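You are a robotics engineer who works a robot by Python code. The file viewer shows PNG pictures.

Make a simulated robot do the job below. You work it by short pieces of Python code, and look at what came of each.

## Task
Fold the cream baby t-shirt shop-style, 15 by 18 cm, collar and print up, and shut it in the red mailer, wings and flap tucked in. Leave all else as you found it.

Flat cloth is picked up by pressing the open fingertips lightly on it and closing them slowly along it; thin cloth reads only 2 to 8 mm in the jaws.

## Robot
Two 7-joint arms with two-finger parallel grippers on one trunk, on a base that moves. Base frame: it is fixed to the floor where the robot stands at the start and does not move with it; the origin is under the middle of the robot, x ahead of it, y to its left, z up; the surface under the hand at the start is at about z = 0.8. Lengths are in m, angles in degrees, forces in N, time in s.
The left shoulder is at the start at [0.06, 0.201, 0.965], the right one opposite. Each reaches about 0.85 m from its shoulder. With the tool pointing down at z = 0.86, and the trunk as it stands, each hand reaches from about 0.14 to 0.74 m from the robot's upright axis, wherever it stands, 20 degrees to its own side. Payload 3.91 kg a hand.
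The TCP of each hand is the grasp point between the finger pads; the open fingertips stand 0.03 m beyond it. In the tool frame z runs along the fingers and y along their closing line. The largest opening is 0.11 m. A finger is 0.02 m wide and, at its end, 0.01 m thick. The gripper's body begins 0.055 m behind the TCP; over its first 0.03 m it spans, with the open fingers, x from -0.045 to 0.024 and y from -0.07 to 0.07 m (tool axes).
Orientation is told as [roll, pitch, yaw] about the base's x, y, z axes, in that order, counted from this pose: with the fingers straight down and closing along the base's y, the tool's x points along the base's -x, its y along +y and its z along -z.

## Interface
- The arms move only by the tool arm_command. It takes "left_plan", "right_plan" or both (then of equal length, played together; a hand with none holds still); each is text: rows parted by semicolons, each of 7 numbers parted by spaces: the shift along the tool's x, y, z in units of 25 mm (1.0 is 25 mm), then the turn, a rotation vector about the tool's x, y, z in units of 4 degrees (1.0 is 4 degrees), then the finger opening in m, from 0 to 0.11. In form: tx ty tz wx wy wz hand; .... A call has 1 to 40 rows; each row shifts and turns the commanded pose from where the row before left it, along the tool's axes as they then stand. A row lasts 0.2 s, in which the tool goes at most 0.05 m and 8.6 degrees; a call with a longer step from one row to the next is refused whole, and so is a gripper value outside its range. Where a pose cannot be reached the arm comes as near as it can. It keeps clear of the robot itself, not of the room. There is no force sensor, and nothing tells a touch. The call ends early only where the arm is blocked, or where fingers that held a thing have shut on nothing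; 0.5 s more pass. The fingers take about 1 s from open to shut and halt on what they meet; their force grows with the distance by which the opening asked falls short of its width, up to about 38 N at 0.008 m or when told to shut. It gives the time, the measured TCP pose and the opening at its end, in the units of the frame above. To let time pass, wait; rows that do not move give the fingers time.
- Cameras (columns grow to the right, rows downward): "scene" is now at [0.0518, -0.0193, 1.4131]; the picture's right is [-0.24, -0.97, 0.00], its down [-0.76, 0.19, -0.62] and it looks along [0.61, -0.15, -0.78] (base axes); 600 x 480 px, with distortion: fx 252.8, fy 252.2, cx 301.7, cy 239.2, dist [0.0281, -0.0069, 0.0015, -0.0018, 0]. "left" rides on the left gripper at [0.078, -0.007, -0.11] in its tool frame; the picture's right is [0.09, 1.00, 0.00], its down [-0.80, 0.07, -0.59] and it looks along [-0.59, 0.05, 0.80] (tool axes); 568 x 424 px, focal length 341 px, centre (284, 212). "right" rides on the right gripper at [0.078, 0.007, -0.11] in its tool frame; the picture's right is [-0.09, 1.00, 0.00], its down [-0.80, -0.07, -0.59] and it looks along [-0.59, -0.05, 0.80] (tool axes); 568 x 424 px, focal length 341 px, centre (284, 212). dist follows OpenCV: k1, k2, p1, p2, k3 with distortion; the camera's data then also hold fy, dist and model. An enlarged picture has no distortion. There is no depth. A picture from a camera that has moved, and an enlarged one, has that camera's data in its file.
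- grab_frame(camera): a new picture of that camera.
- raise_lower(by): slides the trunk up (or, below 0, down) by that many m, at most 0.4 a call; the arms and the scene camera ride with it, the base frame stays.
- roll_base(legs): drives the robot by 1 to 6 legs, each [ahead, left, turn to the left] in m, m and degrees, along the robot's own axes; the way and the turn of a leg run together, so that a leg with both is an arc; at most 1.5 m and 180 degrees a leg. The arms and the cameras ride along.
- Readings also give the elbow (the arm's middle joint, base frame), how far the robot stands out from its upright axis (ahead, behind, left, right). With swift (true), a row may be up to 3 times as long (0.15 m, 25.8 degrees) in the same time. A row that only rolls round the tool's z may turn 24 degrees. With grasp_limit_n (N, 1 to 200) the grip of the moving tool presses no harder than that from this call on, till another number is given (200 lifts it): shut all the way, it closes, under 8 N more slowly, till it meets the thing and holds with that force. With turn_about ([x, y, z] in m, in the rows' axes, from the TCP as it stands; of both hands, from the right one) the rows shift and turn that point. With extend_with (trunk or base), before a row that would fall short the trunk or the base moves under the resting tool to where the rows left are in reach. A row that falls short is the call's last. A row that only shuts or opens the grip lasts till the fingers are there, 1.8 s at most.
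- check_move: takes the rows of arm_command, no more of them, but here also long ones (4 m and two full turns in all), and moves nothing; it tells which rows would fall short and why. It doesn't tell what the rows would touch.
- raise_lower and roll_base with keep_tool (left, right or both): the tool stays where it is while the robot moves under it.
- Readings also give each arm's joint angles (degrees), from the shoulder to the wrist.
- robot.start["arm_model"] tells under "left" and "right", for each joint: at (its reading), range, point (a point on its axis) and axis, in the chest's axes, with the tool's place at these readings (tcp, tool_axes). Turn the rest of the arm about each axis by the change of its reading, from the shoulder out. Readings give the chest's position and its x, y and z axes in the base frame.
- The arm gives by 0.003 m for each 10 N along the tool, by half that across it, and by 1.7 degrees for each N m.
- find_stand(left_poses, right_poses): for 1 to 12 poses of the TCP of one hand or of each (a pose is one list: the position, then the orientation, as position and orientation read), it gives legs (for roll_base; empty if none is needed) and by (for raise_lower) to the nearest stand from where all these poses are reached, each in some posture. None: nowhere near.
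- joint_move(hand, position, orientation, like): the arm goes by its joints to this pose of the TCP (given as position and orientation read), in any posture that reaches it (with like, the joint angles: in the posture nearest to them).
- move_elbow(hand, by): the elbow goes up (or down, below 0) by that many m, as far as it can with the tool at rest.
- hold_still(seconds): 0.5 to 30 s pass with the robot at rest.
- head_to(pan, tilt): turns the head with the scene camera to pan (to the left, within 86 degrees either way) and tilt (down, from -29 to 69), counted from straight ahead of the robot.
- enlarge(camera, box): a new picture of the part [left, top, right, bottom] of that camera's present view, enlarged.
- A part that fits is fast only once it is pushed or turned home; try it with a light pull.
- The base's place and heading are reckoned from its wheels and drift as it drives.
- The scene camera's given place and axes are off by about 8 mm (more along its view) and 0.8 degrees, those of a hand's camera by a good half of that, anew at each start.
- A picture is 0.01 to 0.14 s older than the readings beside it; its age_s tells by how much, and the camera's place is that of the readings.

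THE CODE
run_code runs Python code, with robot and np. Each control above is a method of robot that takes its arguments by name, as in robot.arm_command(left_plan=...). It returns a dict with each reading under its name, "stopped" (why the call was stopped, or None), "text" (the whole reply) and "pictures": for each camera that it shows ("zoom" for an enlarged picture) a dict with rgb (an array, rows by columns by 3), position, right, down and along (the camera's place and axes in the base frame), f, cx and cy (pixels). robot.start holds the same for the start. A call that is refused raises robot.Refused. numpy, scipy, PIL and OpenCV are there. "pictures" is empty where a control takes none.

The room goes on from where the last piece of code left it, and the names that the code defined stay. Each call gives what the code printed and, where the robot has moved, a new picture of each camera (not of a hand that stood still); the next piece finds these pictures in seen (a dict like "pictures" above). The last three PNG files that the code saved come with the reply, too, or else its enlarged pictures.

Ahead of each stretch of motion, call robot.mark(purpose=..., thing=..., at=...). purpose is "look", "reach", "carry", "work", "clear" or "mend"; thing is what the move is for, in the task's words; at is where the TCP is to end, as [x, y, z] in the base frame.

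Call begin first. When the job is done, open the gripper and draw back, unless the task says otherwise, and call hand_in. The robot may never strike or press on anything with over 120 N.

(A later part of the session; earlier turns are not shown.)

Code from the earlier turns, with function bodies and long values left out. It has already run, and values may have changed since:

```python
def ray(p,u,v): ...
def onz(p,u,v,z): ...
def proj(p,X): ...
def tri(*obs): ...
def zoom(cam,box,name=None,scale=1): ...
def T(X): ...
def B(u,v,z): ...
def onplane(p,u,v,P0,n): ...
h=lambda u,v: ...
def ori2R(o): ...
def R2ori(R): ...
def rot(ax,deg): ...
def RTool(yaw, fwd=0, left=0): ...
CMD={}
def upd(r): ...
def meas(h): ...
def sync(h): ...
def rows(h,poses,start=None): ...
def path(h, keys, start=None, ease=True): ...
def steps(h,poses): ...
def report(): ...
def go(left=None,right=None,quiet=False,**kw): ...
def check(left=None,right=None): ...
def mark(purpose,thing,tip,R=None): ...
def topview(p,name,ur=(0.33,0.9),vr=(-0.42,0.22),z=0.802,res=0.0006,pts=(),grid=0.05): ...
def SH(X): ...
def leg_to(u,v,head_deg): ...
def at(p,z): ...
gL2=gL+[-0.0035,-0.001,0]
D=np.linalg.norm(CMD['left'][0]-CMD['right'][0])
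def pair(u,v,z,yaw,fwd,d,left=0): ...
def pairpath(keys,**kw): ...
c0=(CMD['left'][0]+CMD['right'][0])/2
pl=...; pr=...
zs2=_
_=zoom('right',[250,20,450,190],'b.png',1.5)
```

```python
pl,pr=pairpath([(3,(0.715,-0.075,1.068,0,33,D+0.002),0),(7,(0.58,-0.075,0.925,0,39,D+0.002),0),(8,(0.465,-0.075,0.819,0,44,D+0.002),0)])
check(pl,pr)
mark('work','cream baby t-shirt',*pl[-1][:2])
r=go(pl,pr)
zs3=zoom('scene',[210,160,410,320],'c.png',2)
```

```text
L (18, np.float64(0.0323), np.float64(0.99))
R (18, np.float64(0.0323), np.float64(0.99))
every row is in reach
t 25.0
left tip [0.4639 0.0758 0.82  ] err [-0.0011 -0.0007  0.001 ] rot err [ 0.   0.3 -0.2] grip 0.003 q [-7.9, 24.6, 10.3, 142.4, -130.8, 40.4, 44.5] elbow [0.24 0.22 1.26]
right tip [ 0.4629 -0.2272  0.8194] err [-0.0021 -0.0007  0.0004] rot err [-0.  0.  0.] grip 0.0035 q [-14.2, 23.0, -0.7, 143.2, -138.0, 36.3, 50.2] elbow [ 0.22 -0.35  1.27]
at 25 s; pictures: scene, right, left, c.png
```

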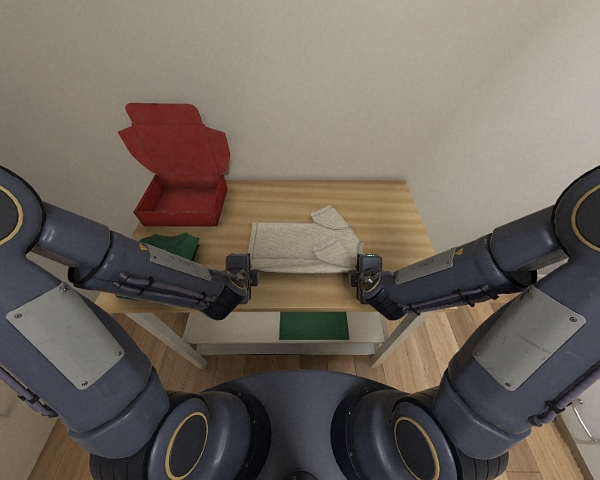

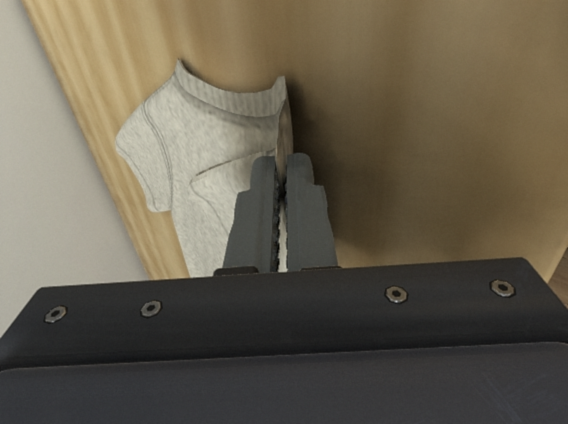

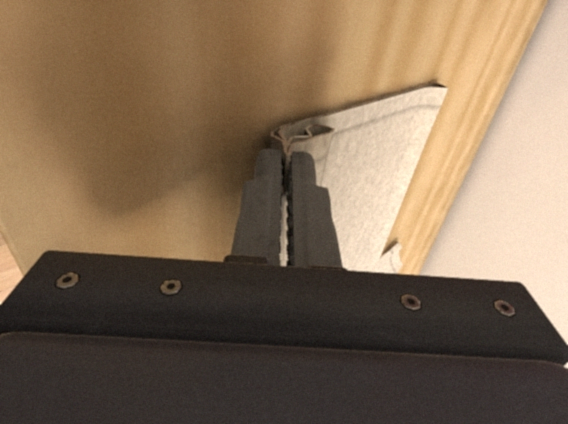

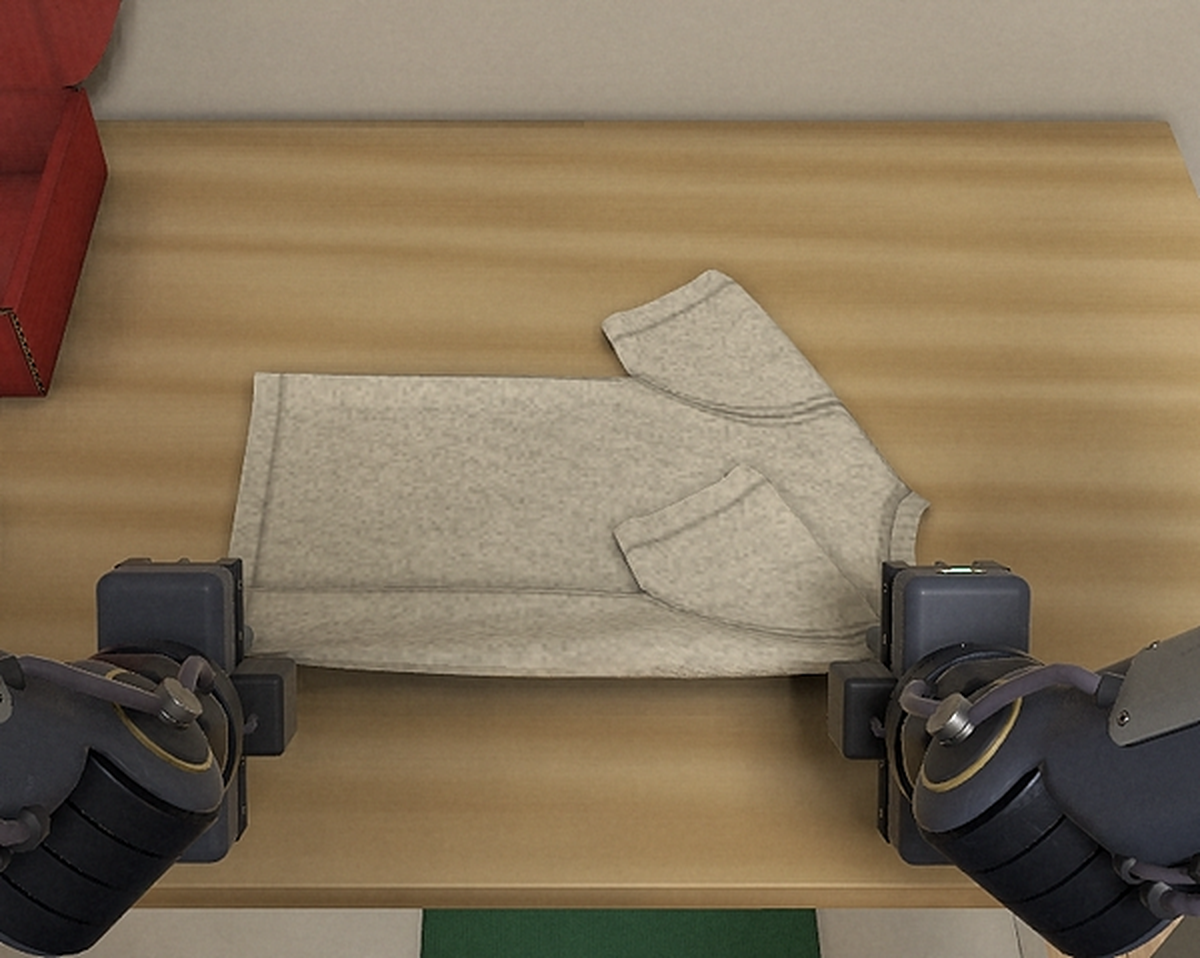

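```python
mark('clear','cream baby t-shirt',[0.45,0.077,0.875],pl[-1][1])
pl,pr=pairpath([(1,(0.465,-0.075,0.819,0,44,D+0.002),0.022),(4,(0.438,-0.075,0.842,0,42,D+0.004),0.028),(4,(0.45,-0.075,0.875,0,30,D+0.006),0.035)])
pl[0]=(CMD['left'][0],CMD['left'][1],0.022); pr[0]=(CMD['right'][0],CMD['right'][1],0.022)
r=go(pl,pr)
zs4=zoom('scene',[225,175,395,311],'c.png',2)
_=topview(zs4,'b.png',ur=(0.38,0.8),vr=(-0.32,0.14),res=0.0004,z=0.804)
```

```text
t 28.2
left tip [0.449  0.0785 0.8762] err [-0.001  -0.0001  0.0012] rot err [0.1 0.2 0.2] grip 0.036 q [-11.9, 9.5, 10.4, 132.0, -65.1, 32.7, -18.5] elbow [0.15 0.24 1.28]
right tip [ 0.4486 -0.2296  0.8755] err [-0.0014 -0.0011  0.0005] rot err [-0.  -0.  -0.1] grip 0.0335 q [-21.8, 7.9, -3.7, 132.6, -62.5, 29.0, -23.8] elbow [ 0.14 -0.37  1.28]
at 28 s; pictures: scene, right, left, c.png, b.png
```

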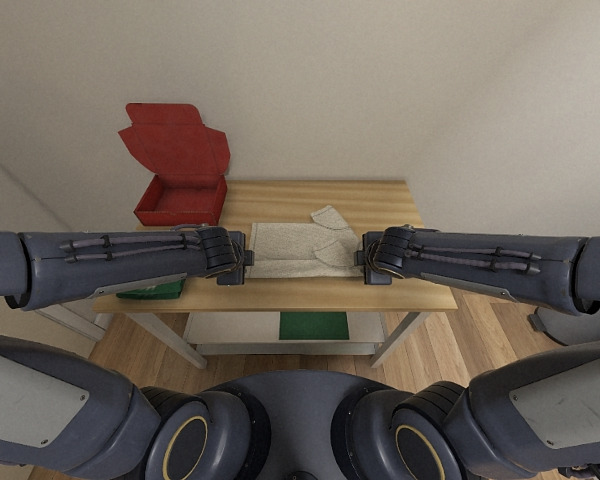

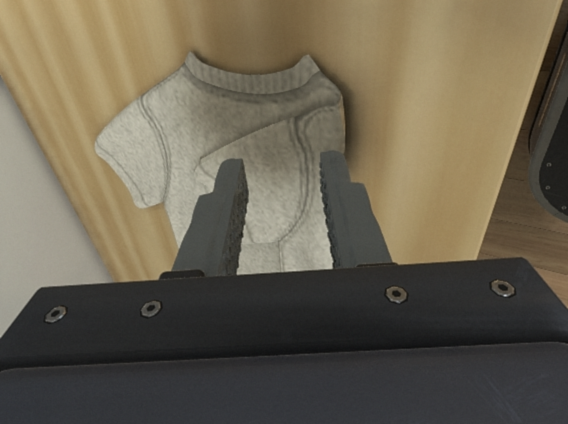

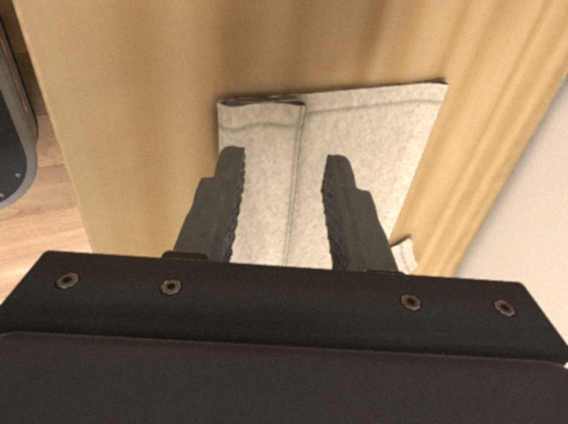

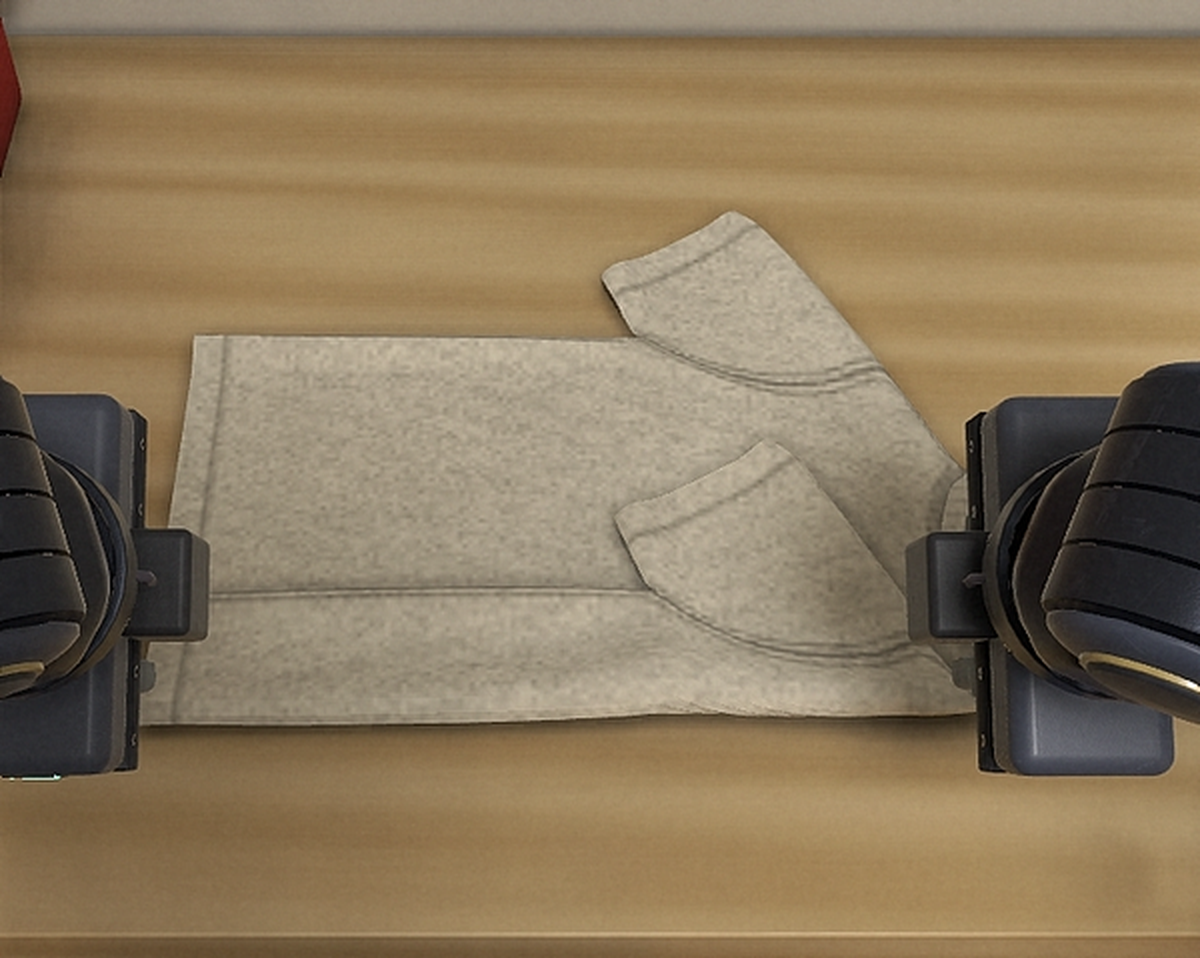

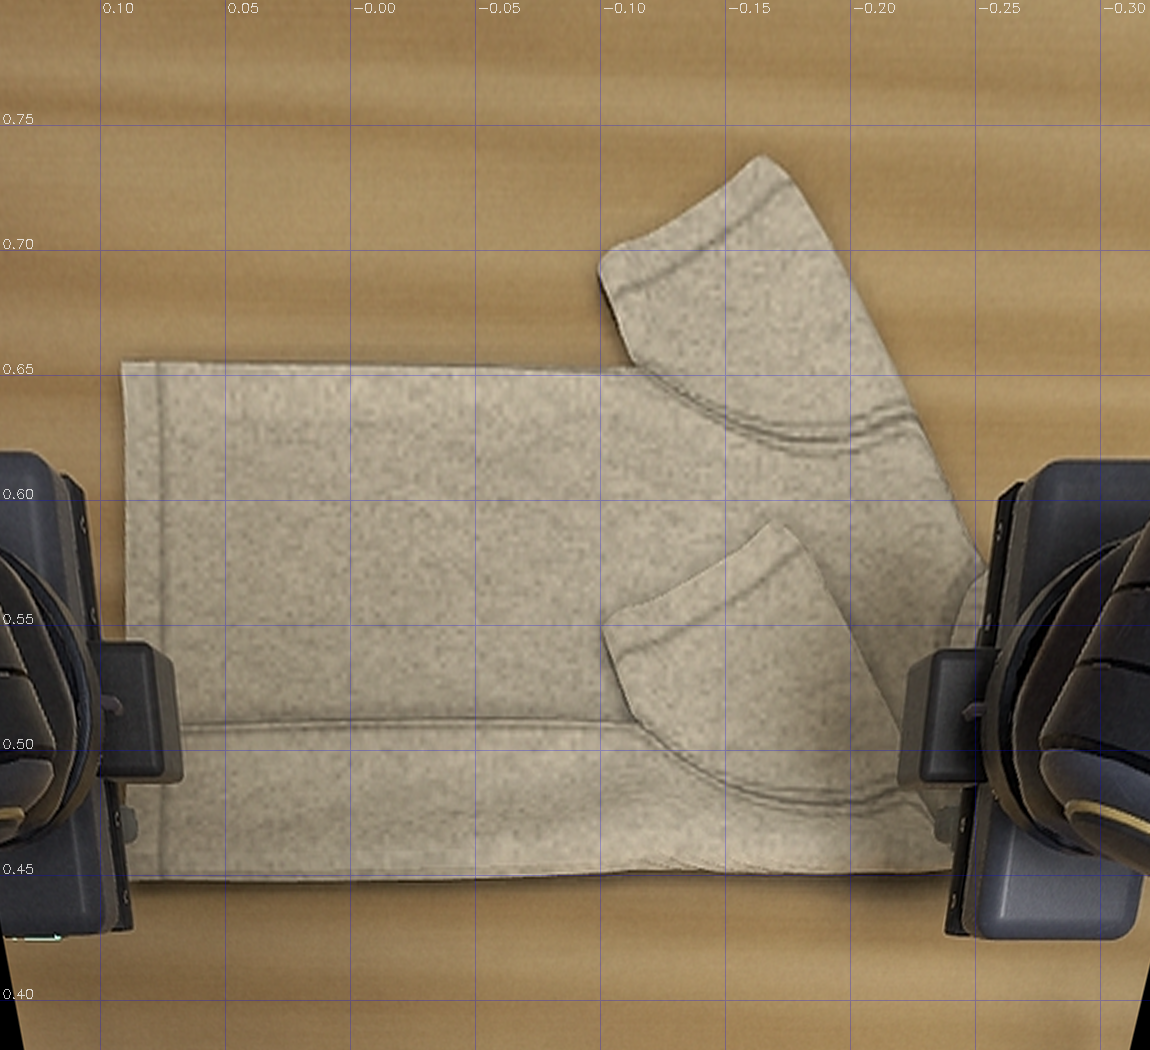

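```python
RL=RTool(-90);RR=RTool(90)
pl=path('left',[(5,[0.56,0.077,0.868],RTool(-90,12),0.03),(5,[0.629,0.075,0.822],RL,0.03)])
pr=path('right',[(5,[0.60,-0.185,0.868],RTool(90,12),0.03),(5,[0.698,-0.156,0.822],RR,0.03)])
check(pl,pr)
mark('reach','cream baby t-shirt',*pl[-1][:2])
r=go(pl,pr)
PL=robot.grab_frame(camera='left')['pictures']['left'];PR=robot.grab_frame(camera='right')['pictures']['right']
_=topview(PL,'a.png',ur=(0.42,0.72),vr=(-0.04,0.14),res=0.0003,grid=0.02,z=0.804)
_=topview(PR,'b.png',ur=(0.5,0.8),vr=(-0.28,-0.06),res=0.0003,grid=0.02,z=0.804)
zs4=zoom('scene',[225,175,395,311])
_=topview(zs4,'c.png',ur=(0.38,0.8),vr=(-0.32,0.14),res=0.0004,z=0.804)
```

```text
L (10, np.float64(0.031), np.float64(4.69))
R (10, np.float64(0.043), np.float64(4.69))
every row is in reach
t 30.7
left tip [0.6276 0.0751 0.8228] err [-0.0014  0.0001  0.0008] rot err [-0.3  0.1 -0.1] grip 0.03 q [-1.2, 50.7, 14.8, 68.4, -33.1, 69.6, -64.9] elbow [0.36 0.2  1.17]
right tip [ 0.6964 -0.1561  0.8227] err [-0.0016 -0.0001  0.0007] rot err [-0.1  0.   0. ] grip 0.0305 q [-10.9, 67.0, 7.3, 38.5, -26.7, 80.8, -70.4] elbow [ 0.4  -0.26  1.11]
at 31 s; pictures: scene, right, left, a.png, b.png, c.png
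```

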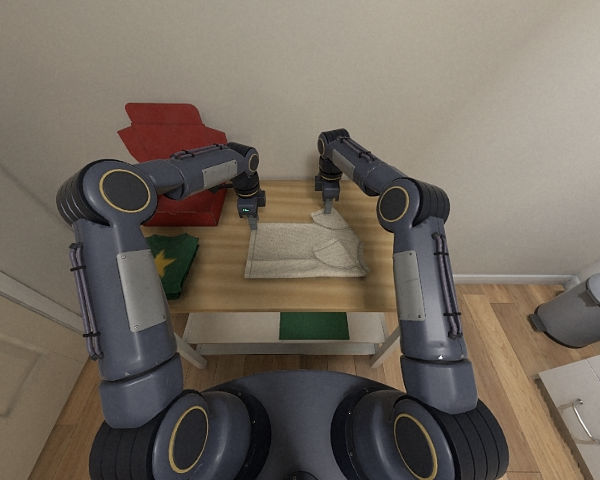

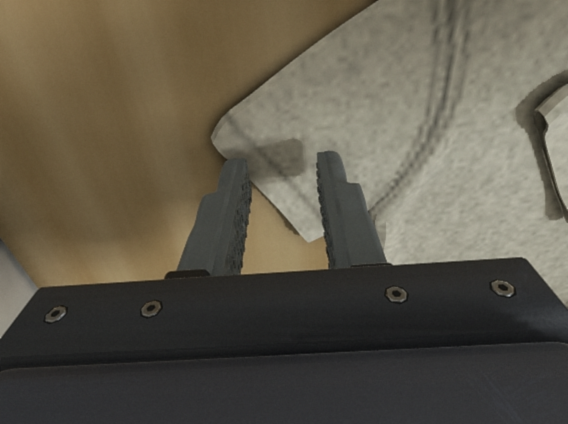

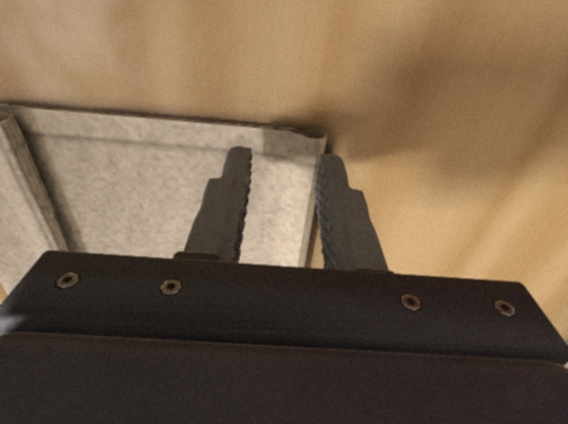

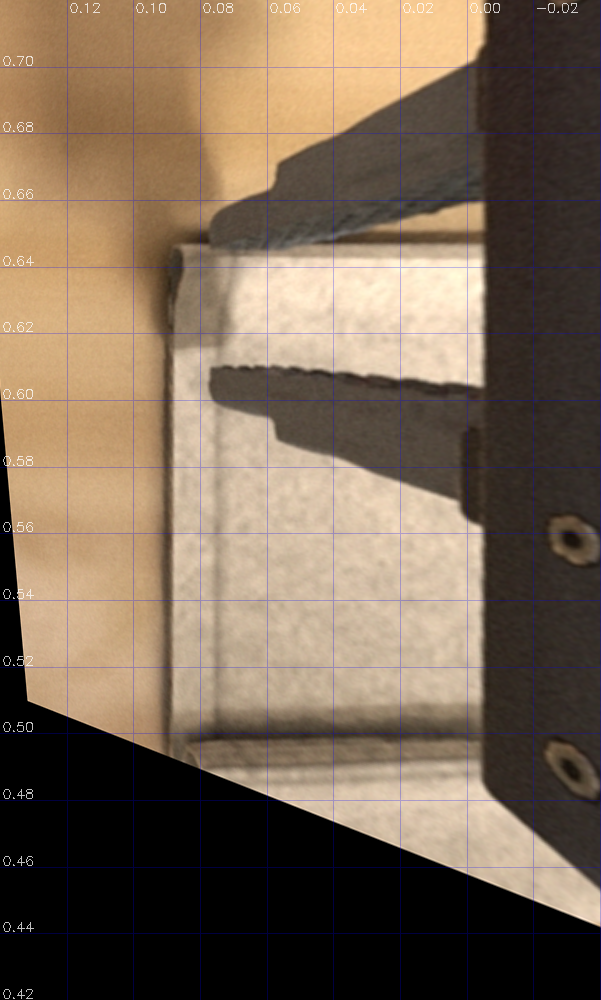

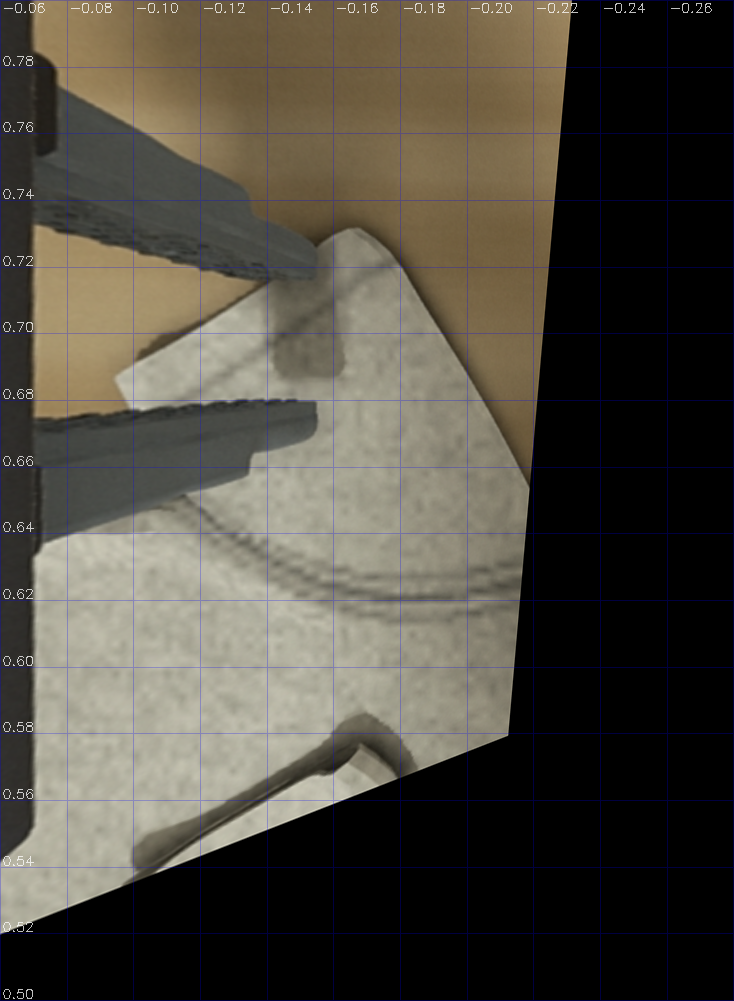

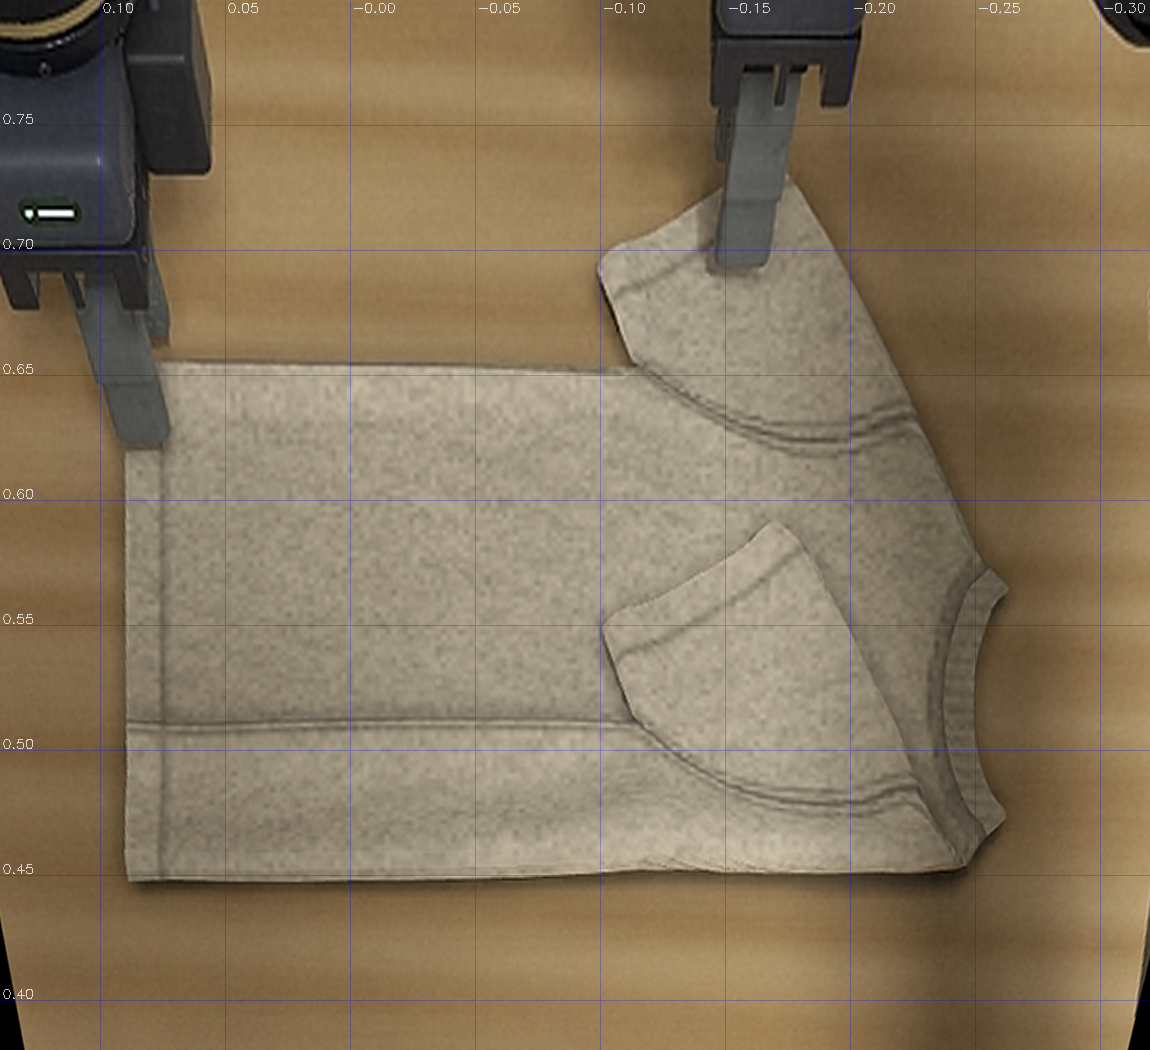

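```python
mark('reach','cream baby t-shirt',[0.626,0.0745,0.80])
r=go(path('left',[(3,[0.626,0.0745,0.7995],None,None)]),path('right',[(3,[0.6995,-0.159,0.7995],None,None)]))
mark('work','cream baby t-shirt',[0.612,0.0745,0.80])
r=go(path('left',[(6,[0.612,0.0745,0.7995],None,0.0),(1,None,None,0.0)],ease=False),path('right',[(6,[0.6855,-0.159,0.7995],None,0.0),(1,None,None,0.0)],ease=False))
_=zoom('left',[200,80,380,215],'a.png',1.5);_=zoom('right',[200,80,380,215],'b.png',1.5)
zs4=zoom('scene',[225,175,395,311])
_=topview(zs4,'c.png',ur=(0.38,0.8),vr=(-0.32,0.14),res=0.0004,z=0.804)
```

```text
t 31.7
left tip [0.6254 0.0742 0.8027] err [-0.0006 -0.0003  0.0032] rot err [-0.3 -0.1 -0.1] grip 0.03 q [-0.8, 52.0, 14.2, 70.1, -33.8, 66.5, -64.1] elbow [0.37 0.2  1.16]
right tip [ 0.6981 -0.1588  0.8034] err [-0.0014  0.0002  0.0039] rot err [-0.  -0.3  0. ] grip 0.0305 q [-10.0, 68.2, 7.1, 39.5, -26.8, 78.2, -70.4] elbow [ 0.41 -0.26  1.1 ]
t 33.4
left tip [0.6123 0.0738 0.8028] err [ 0.0003 -0.0007  0.0033] rot err [-0.3 -0.4 -0.2] grip 0.0031 q [-0.7, 49.8, 14.1, 74.3, -34.0, 64.5, -62.8] elbow [0.36 0.21 1.17]
right tip [ 0.6849 -0.1596  0.8035] err [-0.0006 -0.0006  0.004 ] rot err [ 0.2 -0.5 -0. ] grip 0.0029 q [-9.8, 64.8, 7.1, 46.3, -26.9, 74.9, -68.7] elbow [ 0.4  -0.27  1.12]
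at 33 s; pictures: scene, right, left, a.png, b.png, c.png
```

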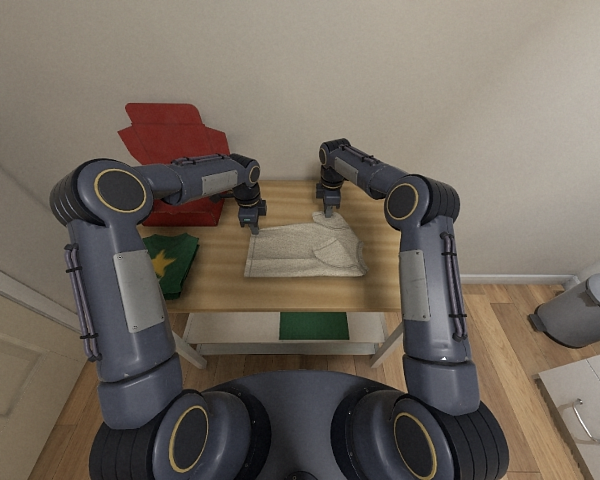

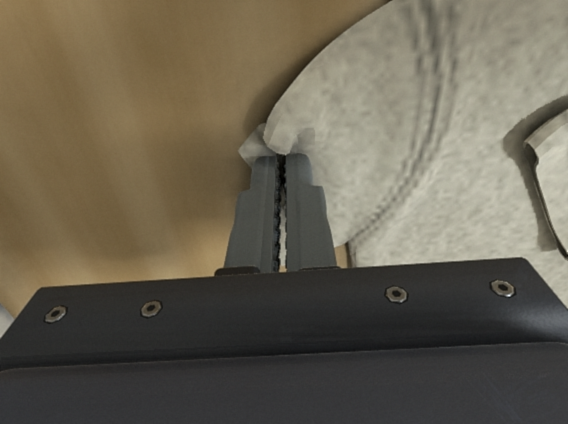

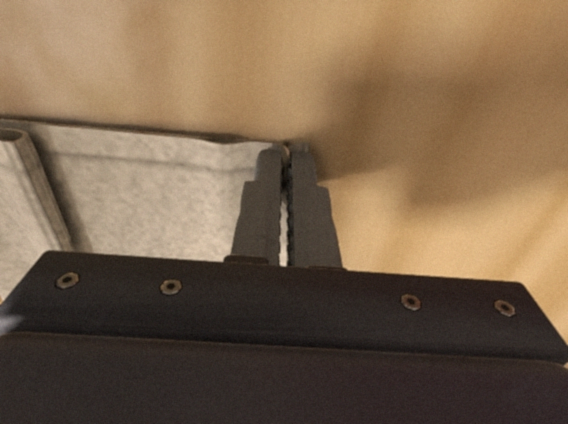

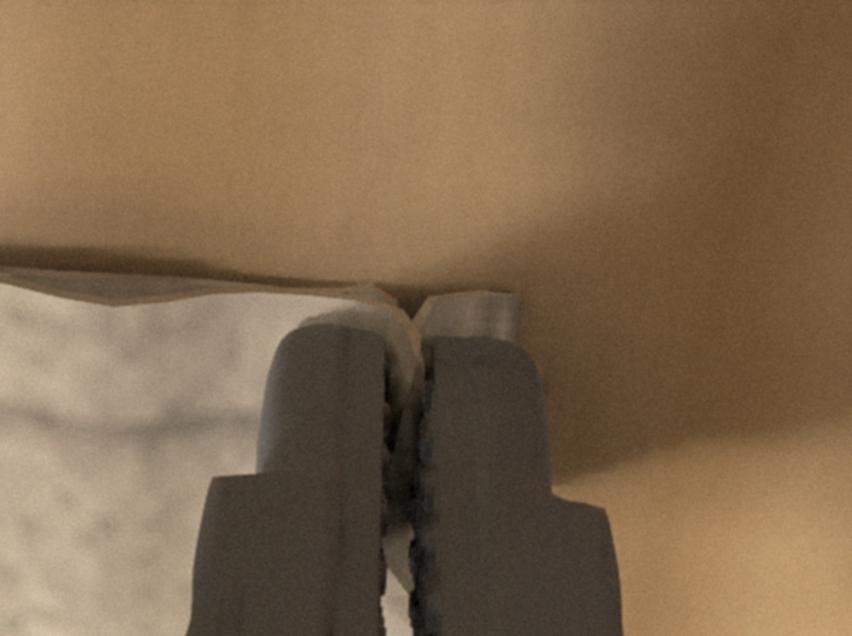

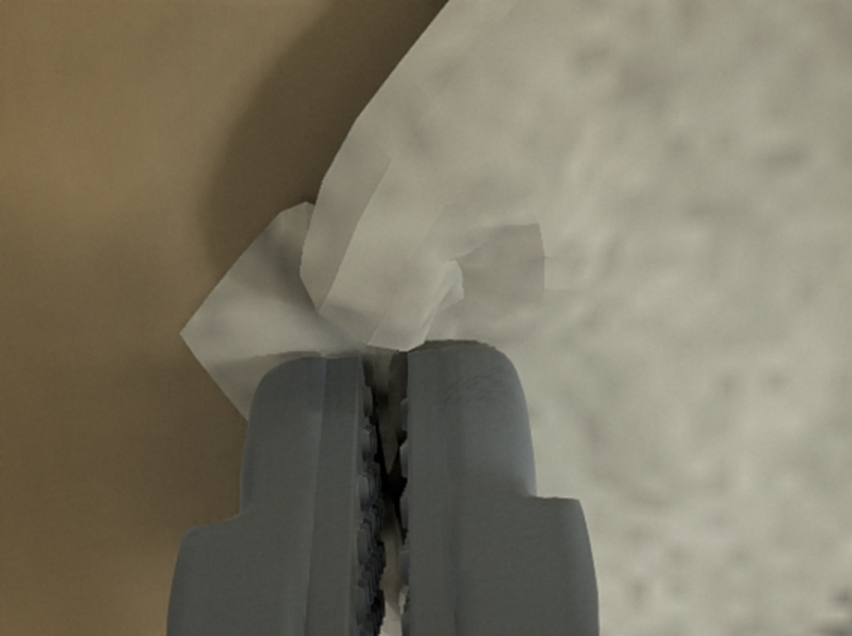

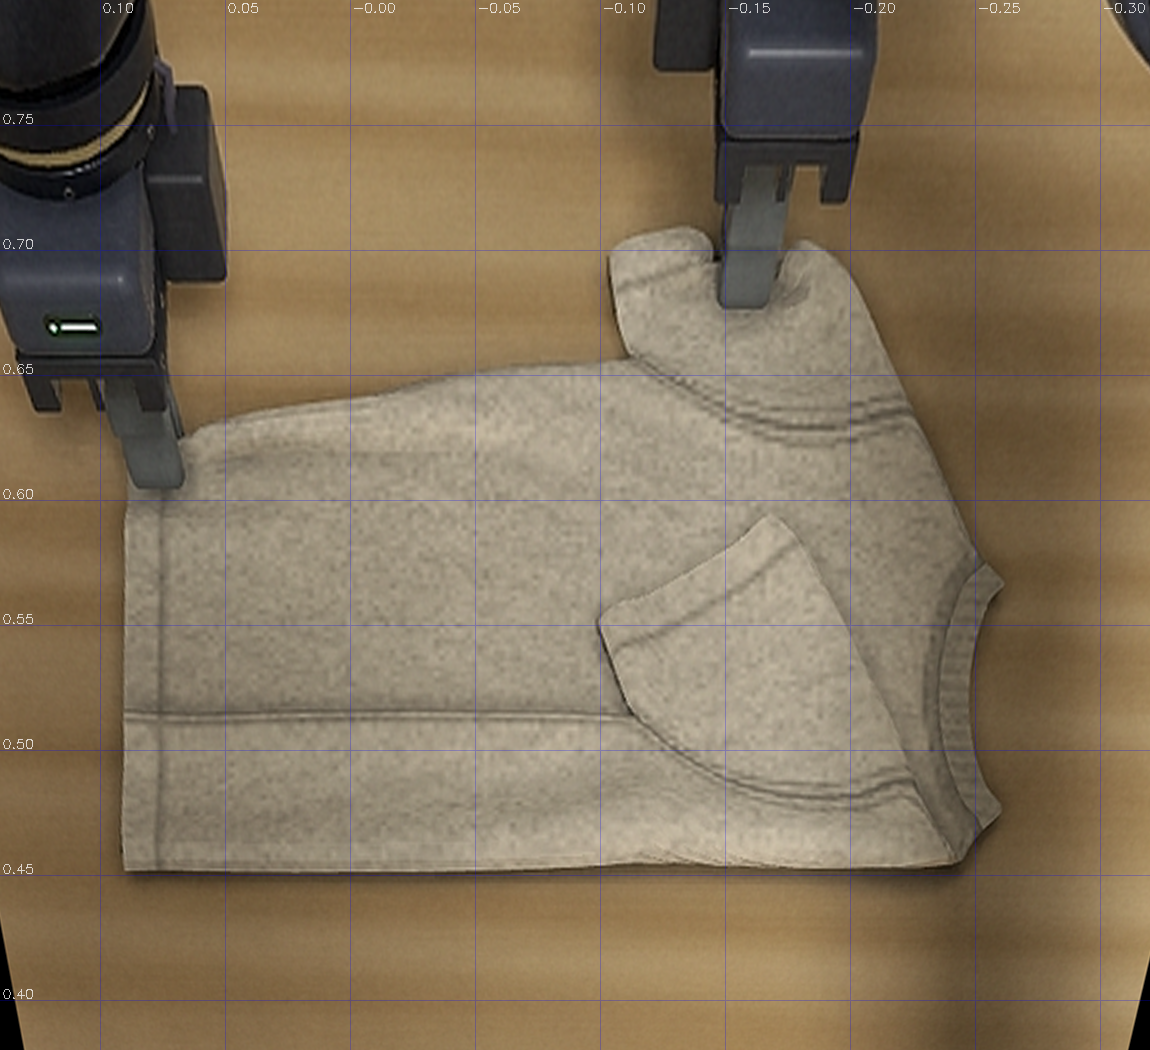

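```python
def arc(h,u0,u1,v0,v1,z0,z1,apex,yaw,t1,n):
    out=[]
    for i in range(1,n+1):
        s=i/n; s=0.6*(0.5-0.5*np.cos(np.pi*s))+0.4*s; ph=np.pi*s; k=(1-np.cos(ph))/2
        out.append((np.array([u0+(u1-u0)*k,v0+(v1-v0)*k,z0+(z1-z0)*k+apex*np.sin(ph)]),RTool(yaw,t1*min(1,s*1.15)),0.0))
    return out
pl=arc('left',0.612,0.587,0.0745,0.076,0.801,0.813,0.014,-90,45,16)
pr=arc('right',0.6855,0.514,-0.159,-0.160,0.801,0.822,0.070,90,45,16)
check(pl,pr)
mark('work','cream baby t-shirt',*pr[-1][:2])
r=go(pl,pr)
_=zoom('left',[180,60,400,225],'a.png',1.5)
zs4=zoom('scene',[225,175,395,311],'b.png',2)
_=topview(zs4,'c.png',ur=(0.38,0.8),vr=(-0.32,0.14),res=0.0004,z=0.806)
```

```text
L (16, np.float64(0.0054), np.float64(4.32))
R (16, np.float64(0.0247), np.float64(4.32))
every row is in reach
t 37.6
left tip [0.5857 0.0759 0.8145] err [-0.0013 -0.0001  0.0015] rot err [-0.2 -0.1  0.1] grip 0.0029 q [-18.4, 34.9, -9.5, 120.3, -134.1, 25.1, 44.5] elbow [0.28 0.17 1.25]
right tip [ 0.5133 -0.1601  0.8227] err [-0.0007 -0.0001  0.0007] rot err [-0.1  0.  -0.1] grip 0.0018 q [-39.7, 33.9, -17.8, 130.7, -127.7, 30.1, 53.6] elbow [ 0.24 -0.25  1.27]
at 38 s; pictures: scene, right, left, a.png, b.png, c.png
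```

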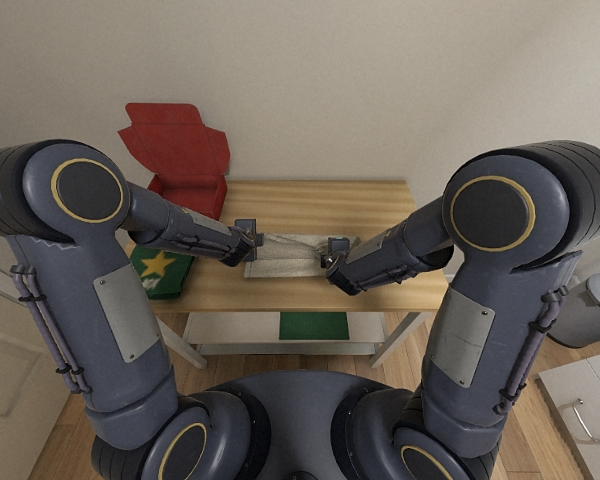

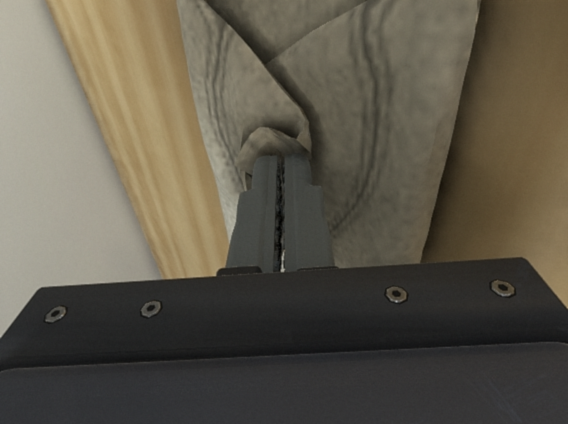

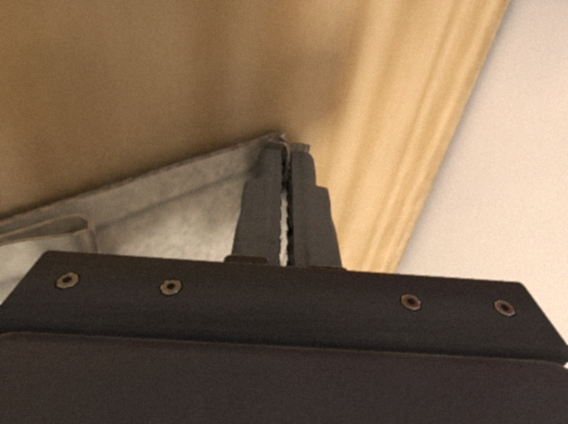

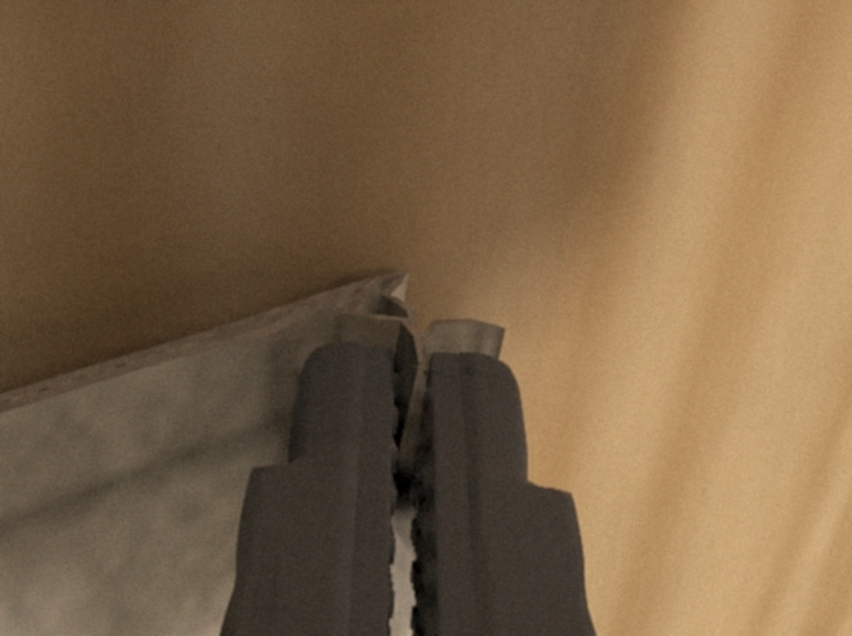

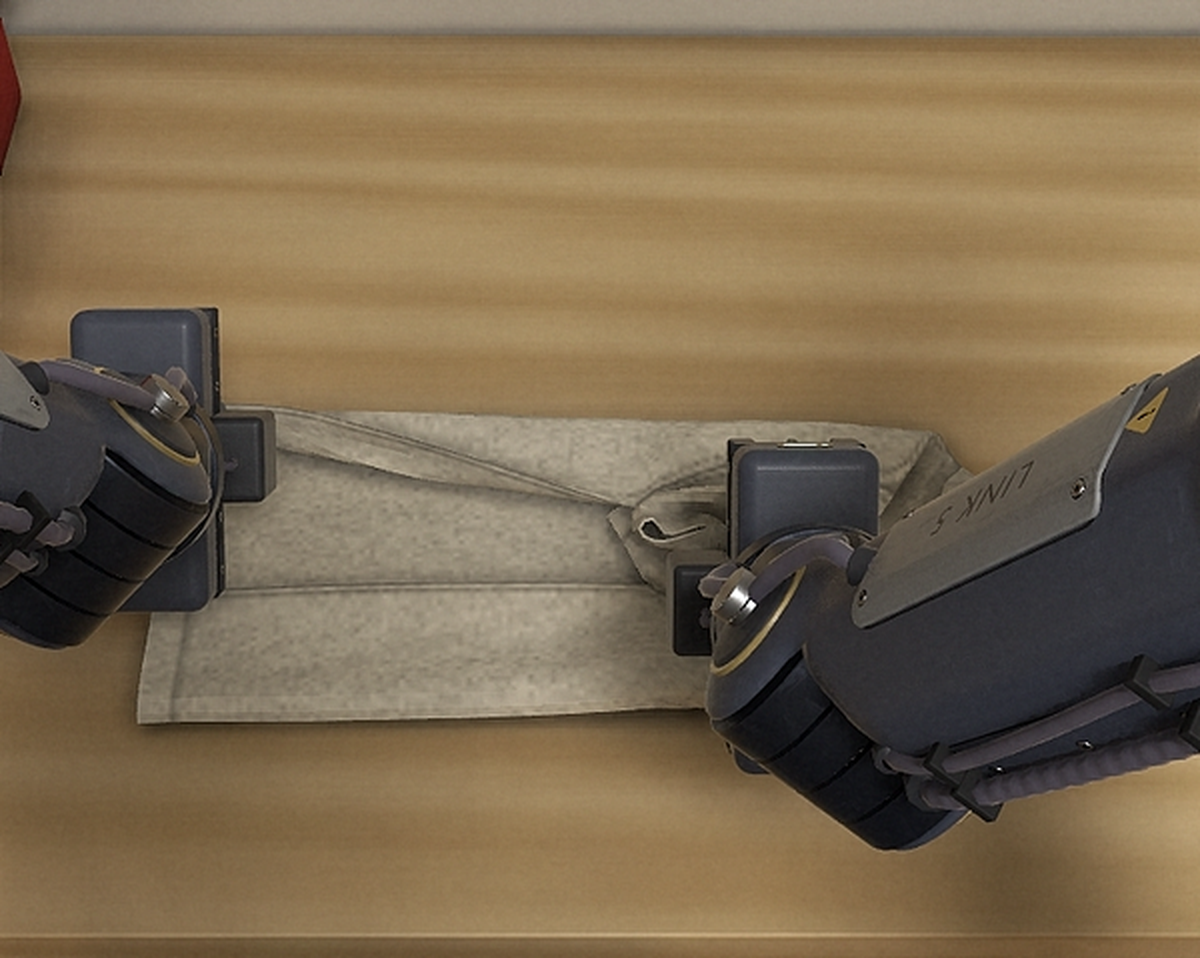

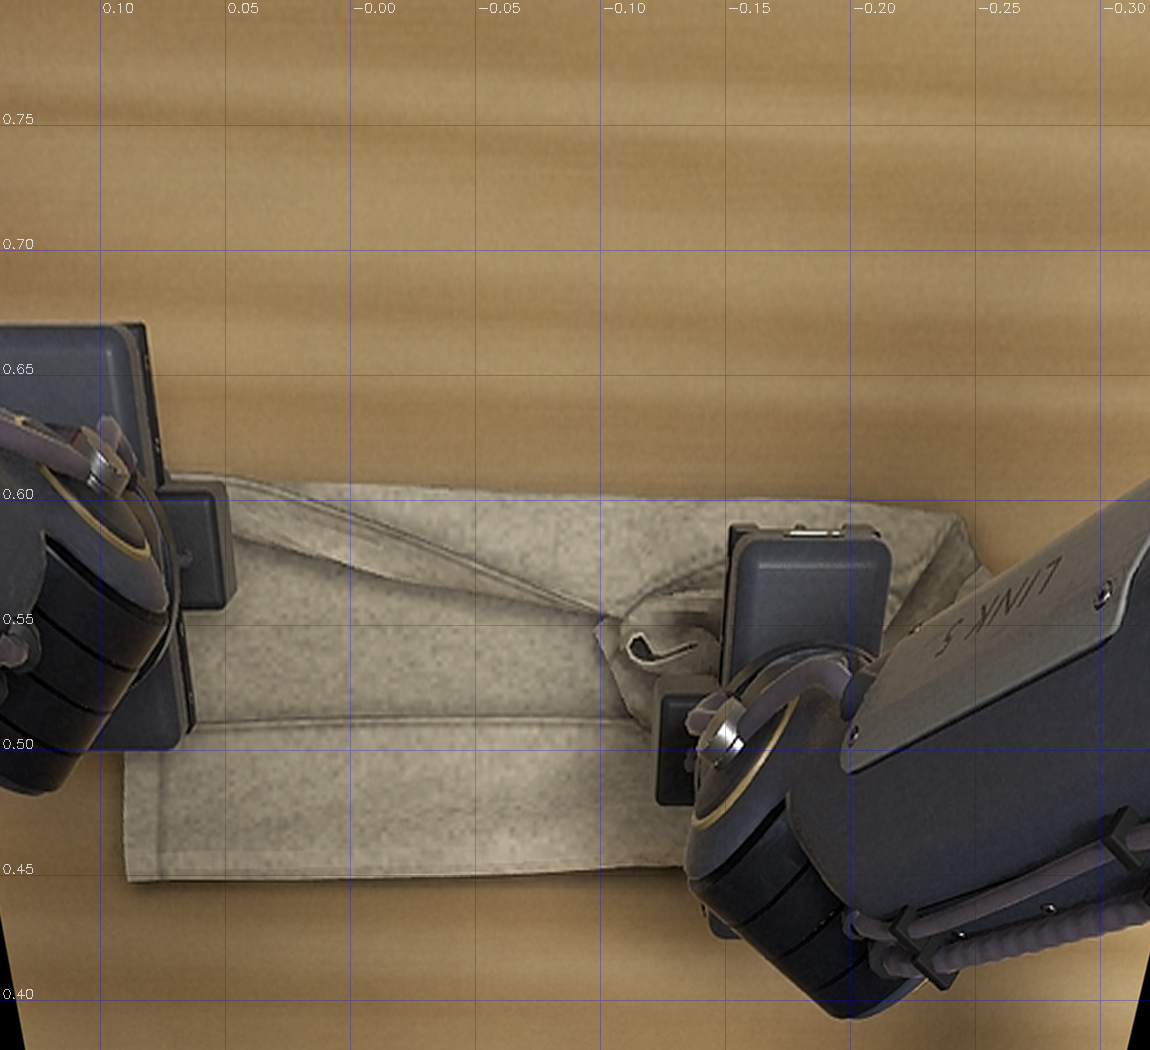

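```python
mark('clear','cream baby t-shirt',[0.53,0.10,0.88])
pl=path('left',[(2,[0.582,0.076,0.817],RTool(-90,40),0.016),(3,[0.562,0.076,0.817],RTool(-90,26),0.016),(3,[0.542,0.078,0.822],RTool(-90,15),0.018),(5,[0.535,0.115,0.88],RTool(-90,8),0.03)])
pr=path('right',[(2,[0.510,-0.160,0.827],RTool(90,40),0.016),(3,[0.490,-0.160,0.828],RTool(90,26),0.016),(3,[0.470,-0.162,0.834],RTool(90,15),0.018),(5,[0.47,-0.265,0.89],RTool(90,8),0.03)])
pl[0]=(pl[0][0],pl[0][1],0.016);pr[0]=(pr[0][0],pr[0][1],0.016)
check(pl,pr)
r=go(pl,pr)
zs4=zoom('scene',[235,200,385,320],'b.png',2)
_=topview(zs4,'c.png',ur=(0.38,0.7),vr=(-0.32,0.14),res=0.0004,z=0.806)
```

```text
L (13, np.float64(0.0198), np.float64(5.12))
R (13, np.float64(0.0342), np.float64(5.12))
every row is in reach
t 41.2
left tip [0.5344 0.1142 0.8812] err [-0.0006 -0.0008  0.0012] rot err [-0.3 -0.2  0.1] grip 0.0309 q [-5.5, 25.4, 5.5, 97.7, -28.6, 55.4, -64.8] elbow [0.24 0.23 1.26]
right tip [ 0.4696 -0.2659  0.891 ] err [-0.0004 -0.0009  0.001 ] rot err [-0.2 -0.2  0.2] grip 0.0308 q [-12.0, 14.7, -2.3, 110.2, -26.1, 53.0, -66.6] elbow [ 0.18 -0.36  1.28]
at 41 s; pictures: scene, right, left, b.png, c.png
```

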